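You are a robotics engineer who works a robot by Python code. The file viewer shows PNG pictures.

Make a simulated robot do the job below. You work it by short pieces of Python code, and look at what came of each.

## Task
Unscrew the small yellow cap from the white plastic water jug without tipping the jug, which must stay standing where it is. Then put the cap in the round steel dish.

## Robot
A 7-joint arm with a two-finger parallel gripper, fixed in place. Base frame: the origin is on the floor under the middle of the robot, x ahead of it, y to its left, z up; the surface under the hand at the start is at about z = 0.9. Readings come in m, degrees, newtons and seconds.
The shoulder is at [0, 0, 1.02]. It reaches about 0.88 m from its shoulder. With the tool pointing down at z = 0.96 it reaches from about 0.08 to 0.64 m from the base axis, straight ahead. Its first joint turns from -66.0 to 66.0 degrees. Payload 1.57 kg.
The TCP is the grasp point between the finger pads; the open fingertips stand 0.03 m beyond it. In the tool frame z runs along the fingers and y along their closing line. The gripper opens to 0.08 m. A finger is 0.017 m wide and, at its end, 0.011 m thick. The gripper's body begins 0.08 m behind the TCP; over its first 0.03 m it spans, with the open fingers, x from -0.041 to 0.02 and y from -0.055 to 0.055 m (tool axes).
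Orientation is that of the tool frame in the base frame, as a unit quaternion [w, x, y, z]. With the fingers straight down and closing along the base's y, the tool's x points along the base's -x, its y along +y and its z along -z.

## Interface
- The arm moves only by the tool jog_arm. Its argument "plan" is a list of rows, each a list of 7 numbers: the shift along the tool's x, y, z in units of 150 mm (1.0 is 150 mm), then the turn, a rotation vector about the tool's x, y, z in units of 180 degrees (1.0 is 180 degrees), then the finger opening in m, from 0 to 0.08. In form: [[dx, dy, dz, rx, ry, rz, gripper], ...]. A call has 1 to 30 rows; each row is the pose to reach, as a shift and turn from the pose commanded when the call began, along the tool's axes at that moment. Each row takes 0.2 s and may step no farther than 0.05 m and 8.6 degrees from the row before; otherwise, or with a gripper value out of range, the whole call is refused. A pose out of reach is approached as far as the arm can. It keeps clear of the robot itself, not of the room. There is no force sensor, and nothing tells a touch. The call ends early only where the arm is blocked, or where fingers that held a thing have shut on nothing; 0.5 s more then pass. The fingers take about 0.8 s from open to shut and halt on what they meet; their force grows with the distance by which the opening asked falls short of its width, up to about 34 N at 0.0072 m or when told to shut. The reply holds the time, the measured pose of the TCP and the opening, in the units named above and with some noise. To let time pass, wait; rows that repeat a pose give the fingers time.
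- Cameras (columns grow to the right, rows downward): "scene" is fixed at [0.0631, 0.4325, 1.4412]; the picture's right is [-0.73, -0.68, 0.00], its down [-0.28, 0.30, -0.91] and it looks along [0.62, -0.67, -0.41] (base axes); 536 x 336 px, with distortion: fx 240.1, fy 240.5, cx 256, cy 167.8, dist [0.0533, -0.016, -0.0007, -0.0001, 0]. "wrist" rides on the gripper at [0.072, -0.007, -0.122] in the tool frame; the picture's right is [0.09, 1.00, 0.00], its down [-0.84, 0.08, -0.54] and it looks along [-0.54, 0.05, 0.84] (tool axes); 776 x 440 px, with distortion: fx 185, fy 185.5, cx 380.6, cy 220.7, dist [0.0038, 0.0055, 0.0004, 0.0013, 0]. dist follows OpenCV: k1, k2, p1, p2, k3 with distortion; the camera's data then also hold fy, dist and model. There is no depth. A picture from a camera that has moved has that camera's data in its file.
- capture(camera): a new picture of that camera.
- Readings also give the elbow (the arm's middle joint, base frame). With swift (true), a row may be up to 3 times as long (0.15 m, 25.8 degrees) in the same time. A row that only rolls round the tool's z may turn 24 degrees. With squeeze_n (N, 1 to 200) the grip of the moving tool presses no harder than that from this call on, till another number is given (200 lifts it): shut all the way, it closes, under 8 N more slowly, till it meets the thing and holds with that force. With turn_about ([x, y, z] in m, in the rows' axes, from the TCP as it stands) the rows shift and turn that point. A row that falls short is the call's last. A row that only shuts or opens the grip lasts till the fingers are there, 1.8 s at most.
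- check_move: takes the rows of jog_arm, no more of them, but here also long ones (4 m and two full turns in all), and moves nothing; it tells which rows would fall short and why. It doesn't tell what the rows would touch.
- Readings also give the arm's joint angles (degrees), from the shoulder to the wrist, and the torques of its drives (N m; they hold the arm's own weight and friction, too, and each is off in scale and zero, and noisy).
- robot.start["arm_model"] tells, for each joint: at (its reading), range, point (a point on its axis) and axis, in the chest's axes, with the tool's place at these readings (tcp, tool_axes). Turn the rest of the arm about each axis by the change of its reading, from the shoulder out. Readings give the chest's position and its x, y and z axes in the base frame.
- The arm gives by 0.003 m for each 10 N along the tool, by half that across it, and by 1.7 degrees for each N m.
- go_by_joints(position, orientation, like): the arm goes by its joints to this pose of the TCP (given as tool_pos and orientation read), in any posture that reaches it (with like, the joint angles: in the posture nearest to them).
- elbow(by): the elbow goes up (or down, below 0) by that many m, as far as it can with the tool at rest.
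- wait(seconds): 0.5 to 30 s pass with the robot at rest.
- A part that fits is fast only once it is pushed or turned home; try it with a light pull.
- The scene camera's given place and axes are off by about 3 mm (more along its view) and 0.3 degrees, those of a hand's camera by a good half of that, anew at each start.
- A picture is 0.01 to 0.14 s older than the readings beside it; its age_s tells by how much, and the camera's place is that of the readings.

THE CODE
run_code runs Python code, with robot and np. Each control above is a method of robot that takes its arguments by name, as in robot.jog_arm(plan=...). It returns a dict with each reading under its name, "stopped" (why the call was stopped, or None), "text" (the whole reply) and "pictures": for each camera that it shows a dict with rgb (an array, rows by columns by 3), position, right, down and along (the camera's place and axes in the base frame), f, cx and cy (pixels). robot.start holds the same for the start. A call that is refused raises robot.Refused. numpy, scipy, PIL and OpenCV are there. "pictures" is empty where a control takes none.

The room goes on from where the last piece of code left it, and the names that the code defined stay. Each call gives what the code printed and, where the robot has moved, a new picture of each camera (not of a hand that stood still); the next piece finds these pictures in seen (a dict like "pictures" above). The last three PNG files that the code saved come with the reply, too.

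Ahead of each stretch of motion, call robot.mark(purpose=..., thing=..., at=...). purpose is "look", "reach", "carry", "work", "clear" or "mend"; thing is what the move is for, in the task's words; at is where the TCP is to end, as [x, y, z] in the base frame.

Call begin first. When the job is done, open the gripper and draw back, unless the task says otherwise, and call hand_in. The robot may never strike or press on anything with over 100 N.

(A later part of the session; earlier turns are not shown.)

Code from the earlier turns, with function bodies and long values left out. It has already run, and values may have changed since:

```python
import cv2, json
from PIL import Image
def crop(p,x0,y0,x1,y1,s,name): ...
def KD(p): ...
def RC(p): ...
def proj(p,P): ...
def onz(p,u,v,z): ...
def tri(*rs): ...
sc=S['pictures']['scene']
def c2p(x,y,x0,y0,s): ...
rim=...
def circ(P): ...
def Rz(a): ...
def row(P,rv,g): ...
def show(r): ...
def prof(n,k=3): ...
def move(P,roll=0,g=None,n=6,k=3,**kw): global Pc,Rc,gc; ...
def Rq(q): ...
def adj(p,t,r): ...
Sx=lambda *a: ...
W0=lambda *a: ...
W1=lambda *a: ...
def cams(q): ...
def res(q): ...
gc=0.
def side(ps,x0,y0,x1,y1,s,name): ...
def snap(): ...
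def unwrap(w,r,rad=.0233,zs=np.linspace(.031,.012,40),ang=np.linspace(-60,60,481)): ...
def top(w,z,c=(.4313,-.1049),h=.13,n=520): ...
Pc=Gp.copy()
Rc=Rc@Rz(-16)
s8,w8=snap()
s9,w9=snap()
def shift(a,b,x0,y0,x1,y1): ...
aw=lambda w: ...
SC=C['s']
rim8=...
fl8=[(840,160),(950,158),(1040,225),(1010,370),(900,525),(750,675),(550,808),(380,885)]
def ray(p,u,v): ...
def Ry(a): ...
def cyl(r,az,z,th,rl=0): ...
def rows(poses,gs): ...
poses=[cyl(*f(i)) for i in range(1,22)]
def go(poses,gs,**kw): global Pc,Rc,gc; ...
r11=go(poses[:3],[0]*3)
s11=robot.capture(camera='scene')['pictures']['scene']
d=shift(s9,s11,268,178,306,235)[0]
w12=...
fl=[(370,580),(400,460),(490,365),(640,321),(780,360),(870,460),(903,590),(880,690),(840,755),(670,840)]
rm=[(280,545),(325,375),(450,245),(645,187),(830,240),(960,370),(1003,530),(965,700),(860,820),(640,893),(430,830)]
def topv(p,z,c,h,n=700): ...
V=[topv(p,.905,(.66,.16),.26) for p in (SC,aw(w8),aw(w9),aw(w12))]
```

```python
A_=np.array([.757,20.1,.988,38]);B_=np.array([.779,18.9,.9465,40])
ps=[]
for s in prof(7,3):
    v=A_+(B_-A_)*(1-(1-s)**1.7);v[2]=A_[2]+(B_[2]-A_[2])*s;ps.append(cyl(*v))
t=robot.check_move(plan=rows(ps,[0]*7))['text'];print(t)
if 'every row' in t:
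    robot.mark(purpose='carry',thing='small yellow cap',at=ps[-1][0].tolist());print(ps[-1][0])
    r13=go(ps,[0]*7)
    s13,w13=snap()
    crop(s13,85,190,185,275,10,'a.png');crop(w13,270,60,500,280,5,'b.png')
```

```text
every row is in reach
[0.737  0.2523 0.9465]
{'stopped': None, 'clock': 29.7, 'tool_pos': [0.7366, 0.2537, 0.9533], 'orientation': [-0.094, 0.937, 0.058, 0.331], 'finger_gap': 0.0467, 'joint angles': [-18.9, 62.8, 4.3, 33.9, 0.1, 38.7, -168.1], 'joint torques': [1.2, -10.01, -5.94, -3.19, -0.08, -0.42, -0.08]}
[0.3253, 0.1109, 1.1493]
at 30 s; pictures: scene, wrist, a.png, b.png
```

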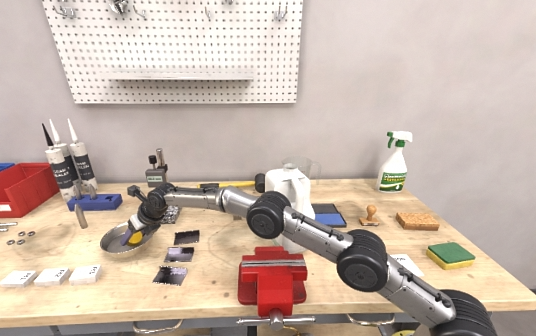

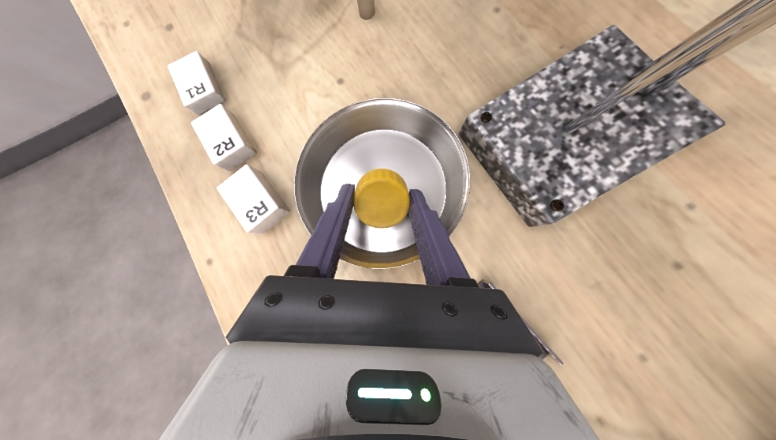

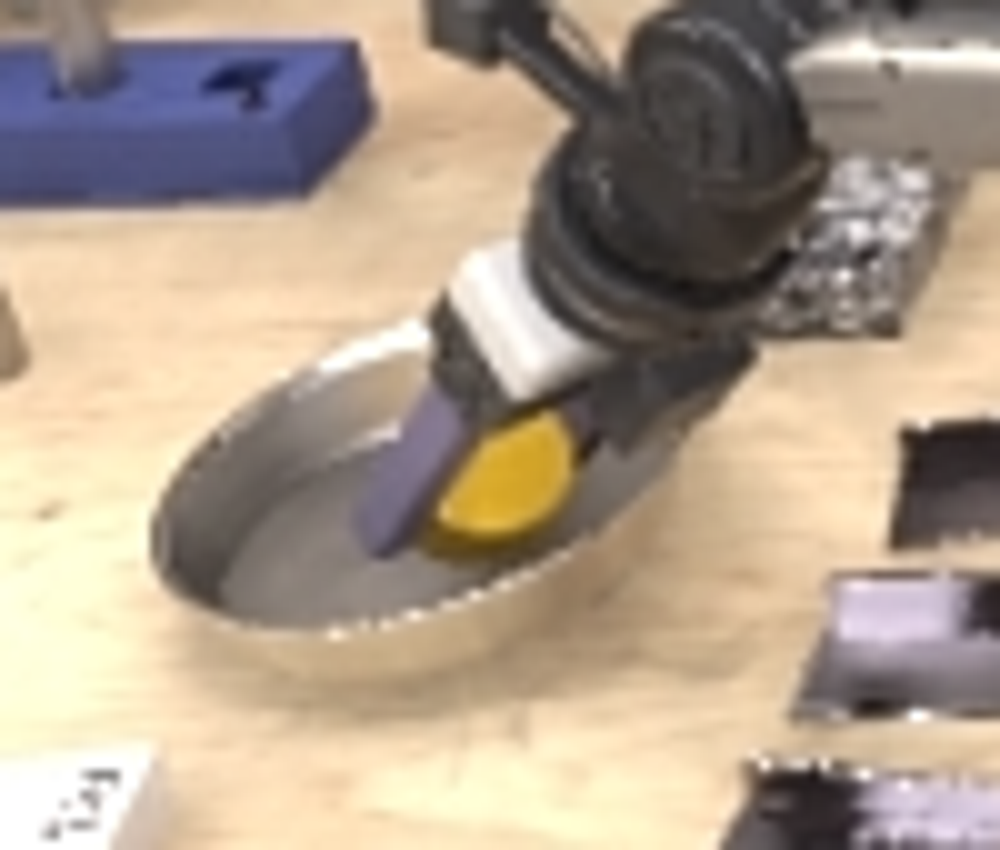

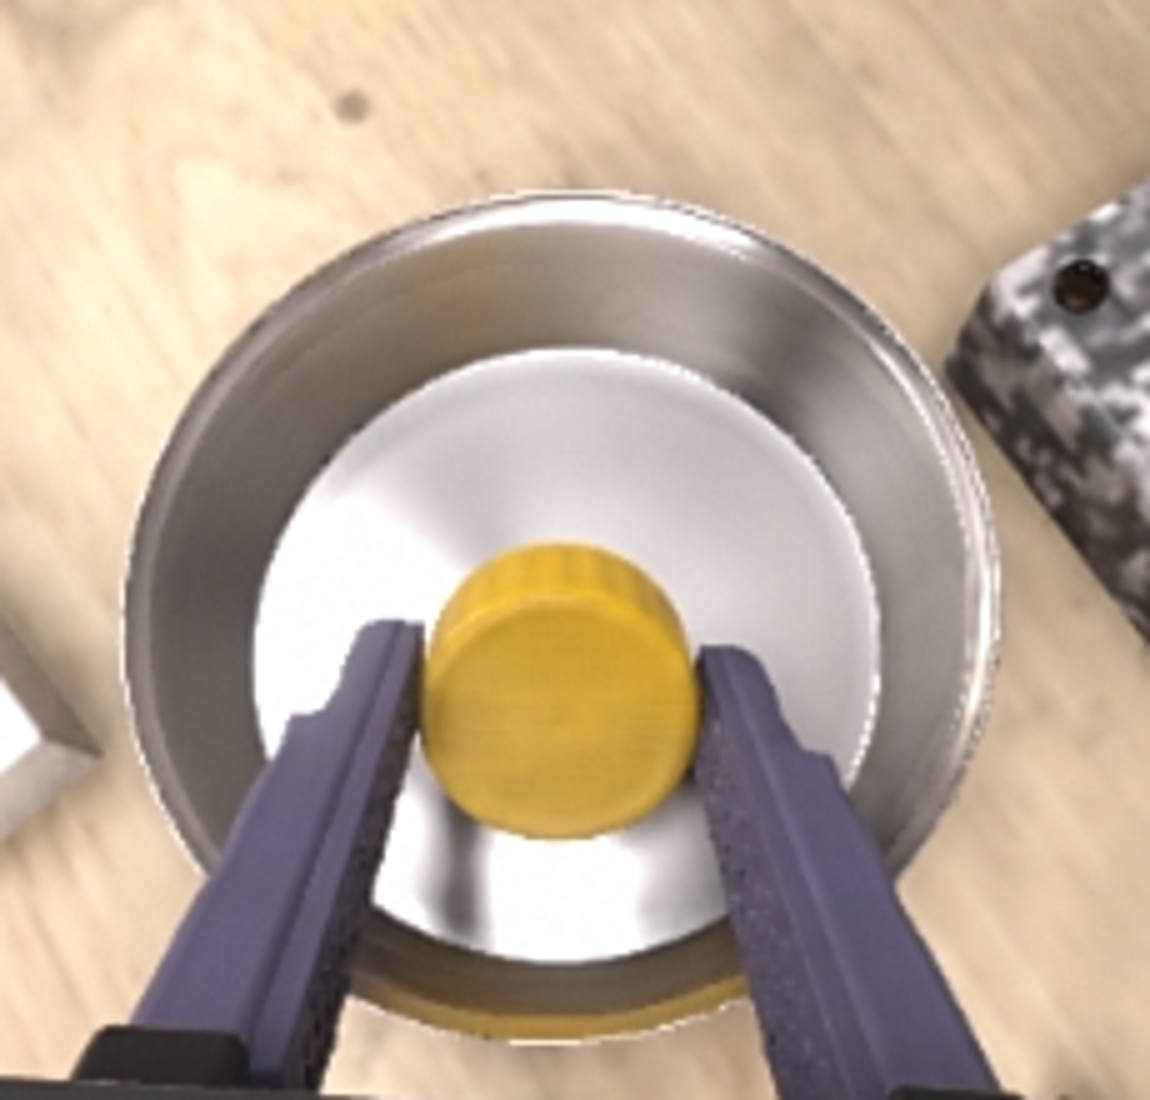

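```python
E_=np.array([.64,18.9,1.13,30]);B2=np.array([.779,18.9,.9535,40])
robot.mark(purpose='clear',thing='small yellow cap',at=cyl(*E_)[0].tolist())
ps=[cyl(.779,18.9,.950,40),cyl(*B2),cyl(*B2),cyl(*B2)];gs=[0,0,.051,.062]
for s in prof(9,4):
    v=B2+(E_-B2)*s**1.25;v[2]=B2[2]+(E_[2]-B2[2])*s;ps.append(cyl(*v));gs.append(float(min(.08,.062+.018*s)))
t=robot.check_move(plan=rows(ps,gs))['text'];print(t)
if 'every row' in t:
    r14=go(ps,gs)
    s14,w14=snap()
    side([sc,s14],85,190,205,295,6,'a.png');crop(w14,290,40,490,240,5,'b.png')
    Image.fromarray(np.vstack([np.asarray(p['rgb'])[110:] for p in (sc,s14)]).astype(np.uint8)).resize((1608,1356),Image.BICUBIC).save('c.png')
```

```text
every row is in reach
{'stopped': None, 'clock': 33.0, 'tool_pos': [0.6053, 0.2076, 1.1298], 'orientation': [-0.07, 0.964, 0.054, 0.252], 'finger_gap': 0.0792, 'joint angles': [-18.9, 33.0, 4.8, 54.4, -0.1, 57.5, -167.5], 'joint torques': [-0.37, -11.69, -8.6, -5.34, -0.02, -0.37, 0.06]}
[0.223, 0.0806, 1.3042]
at 33 s; pictures: scene, wrist, a.png, b.png, c.png
```

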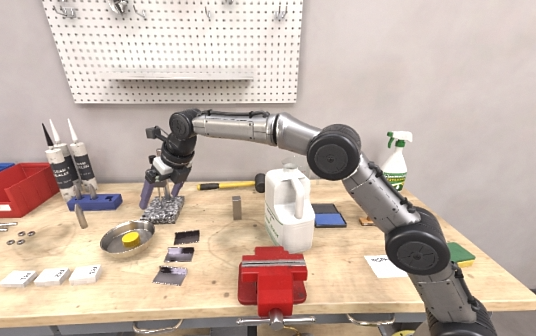

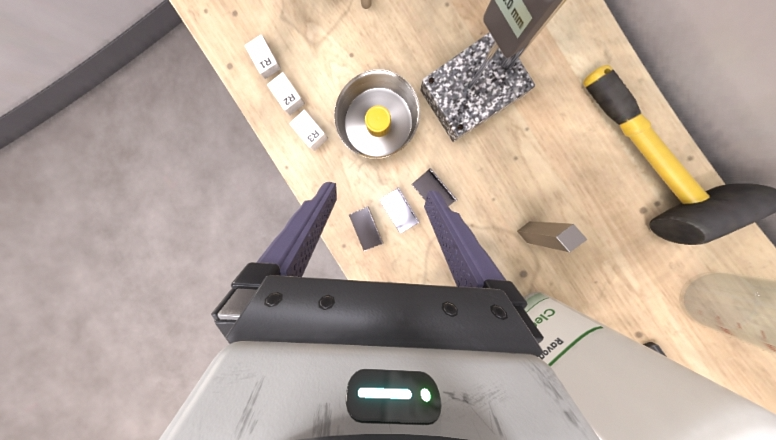

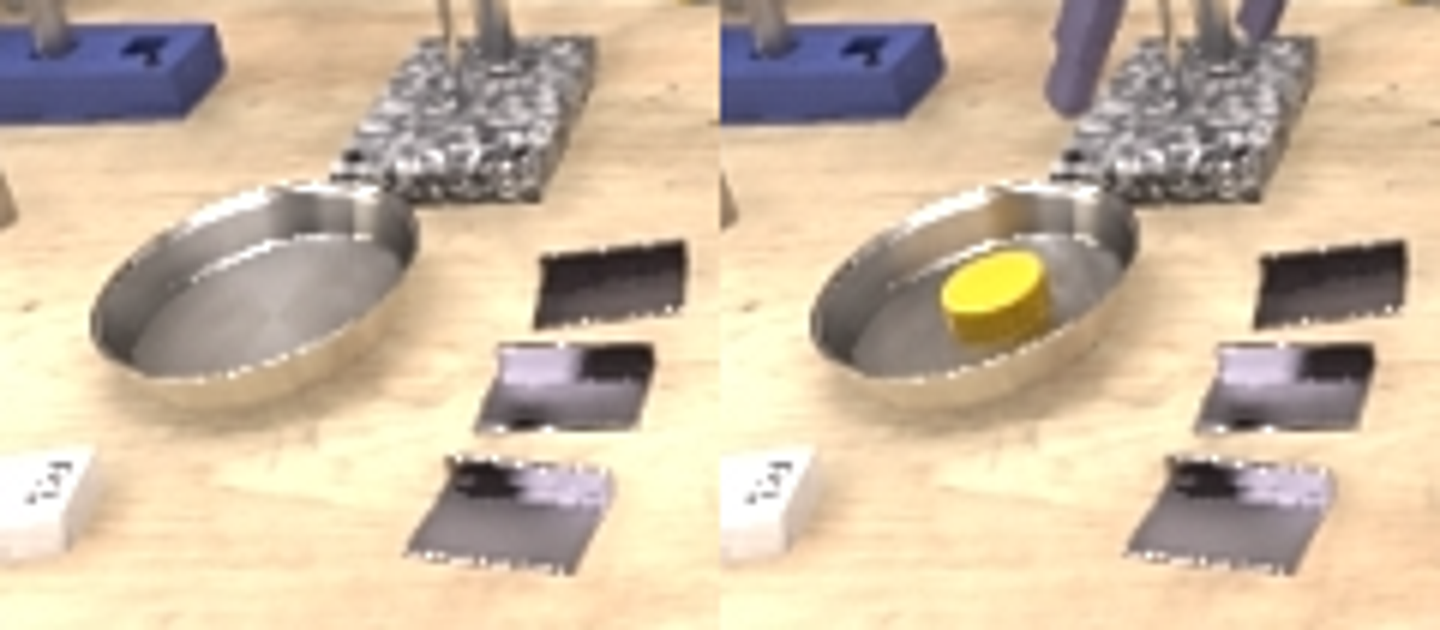

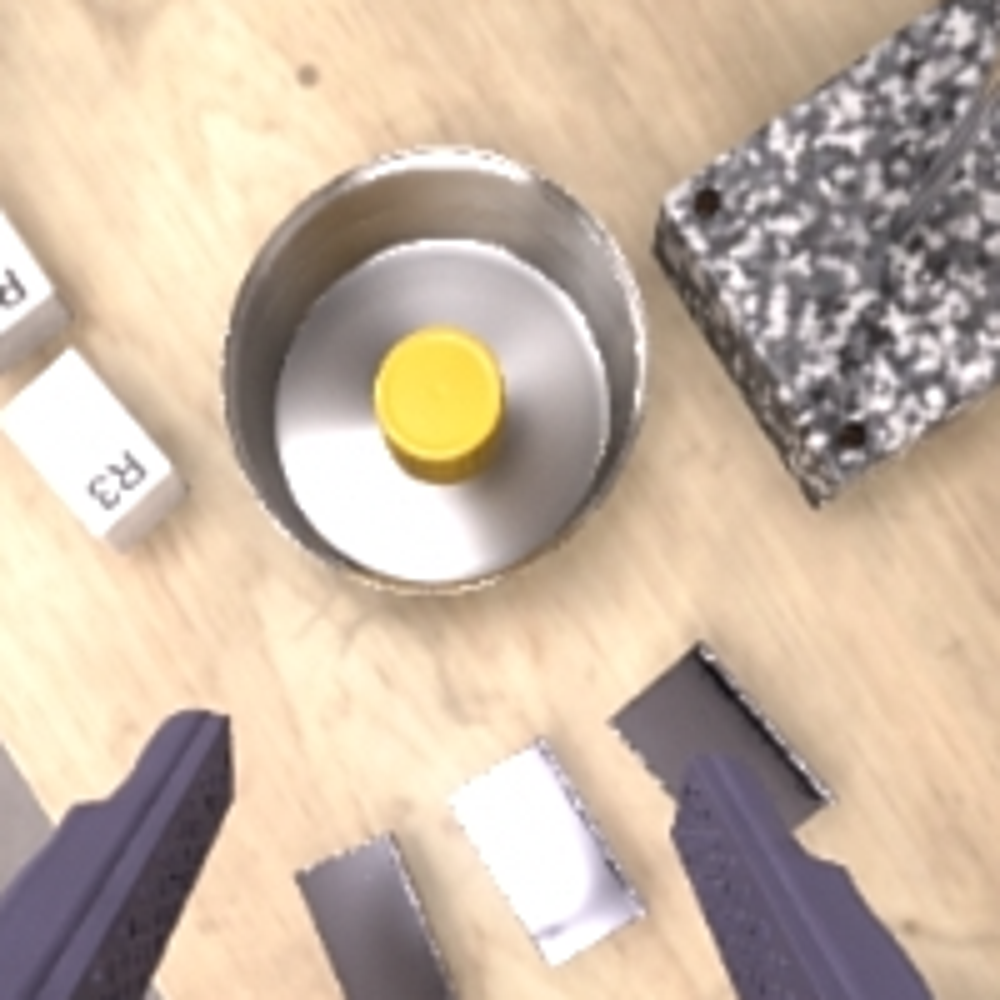

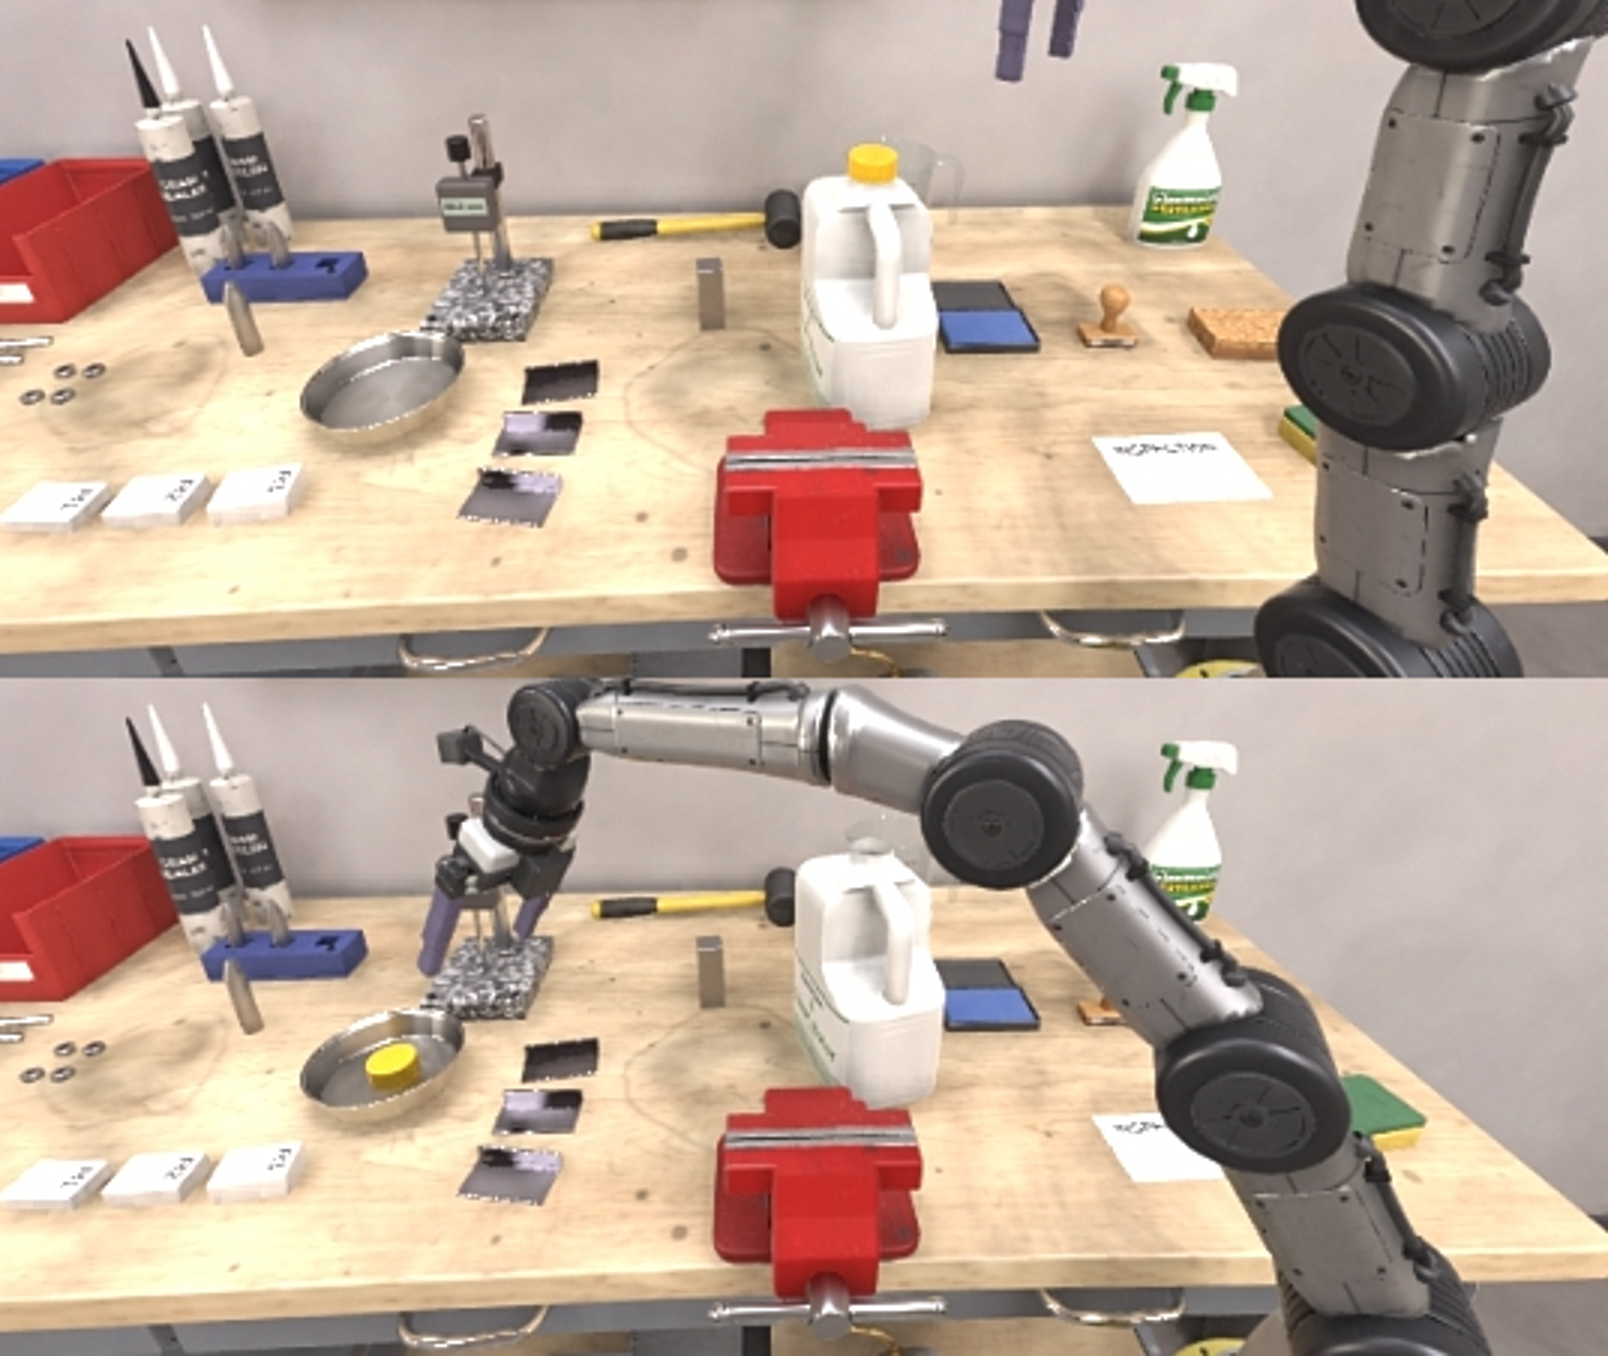

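Request:
hand_in()

```text
Handed in.
```

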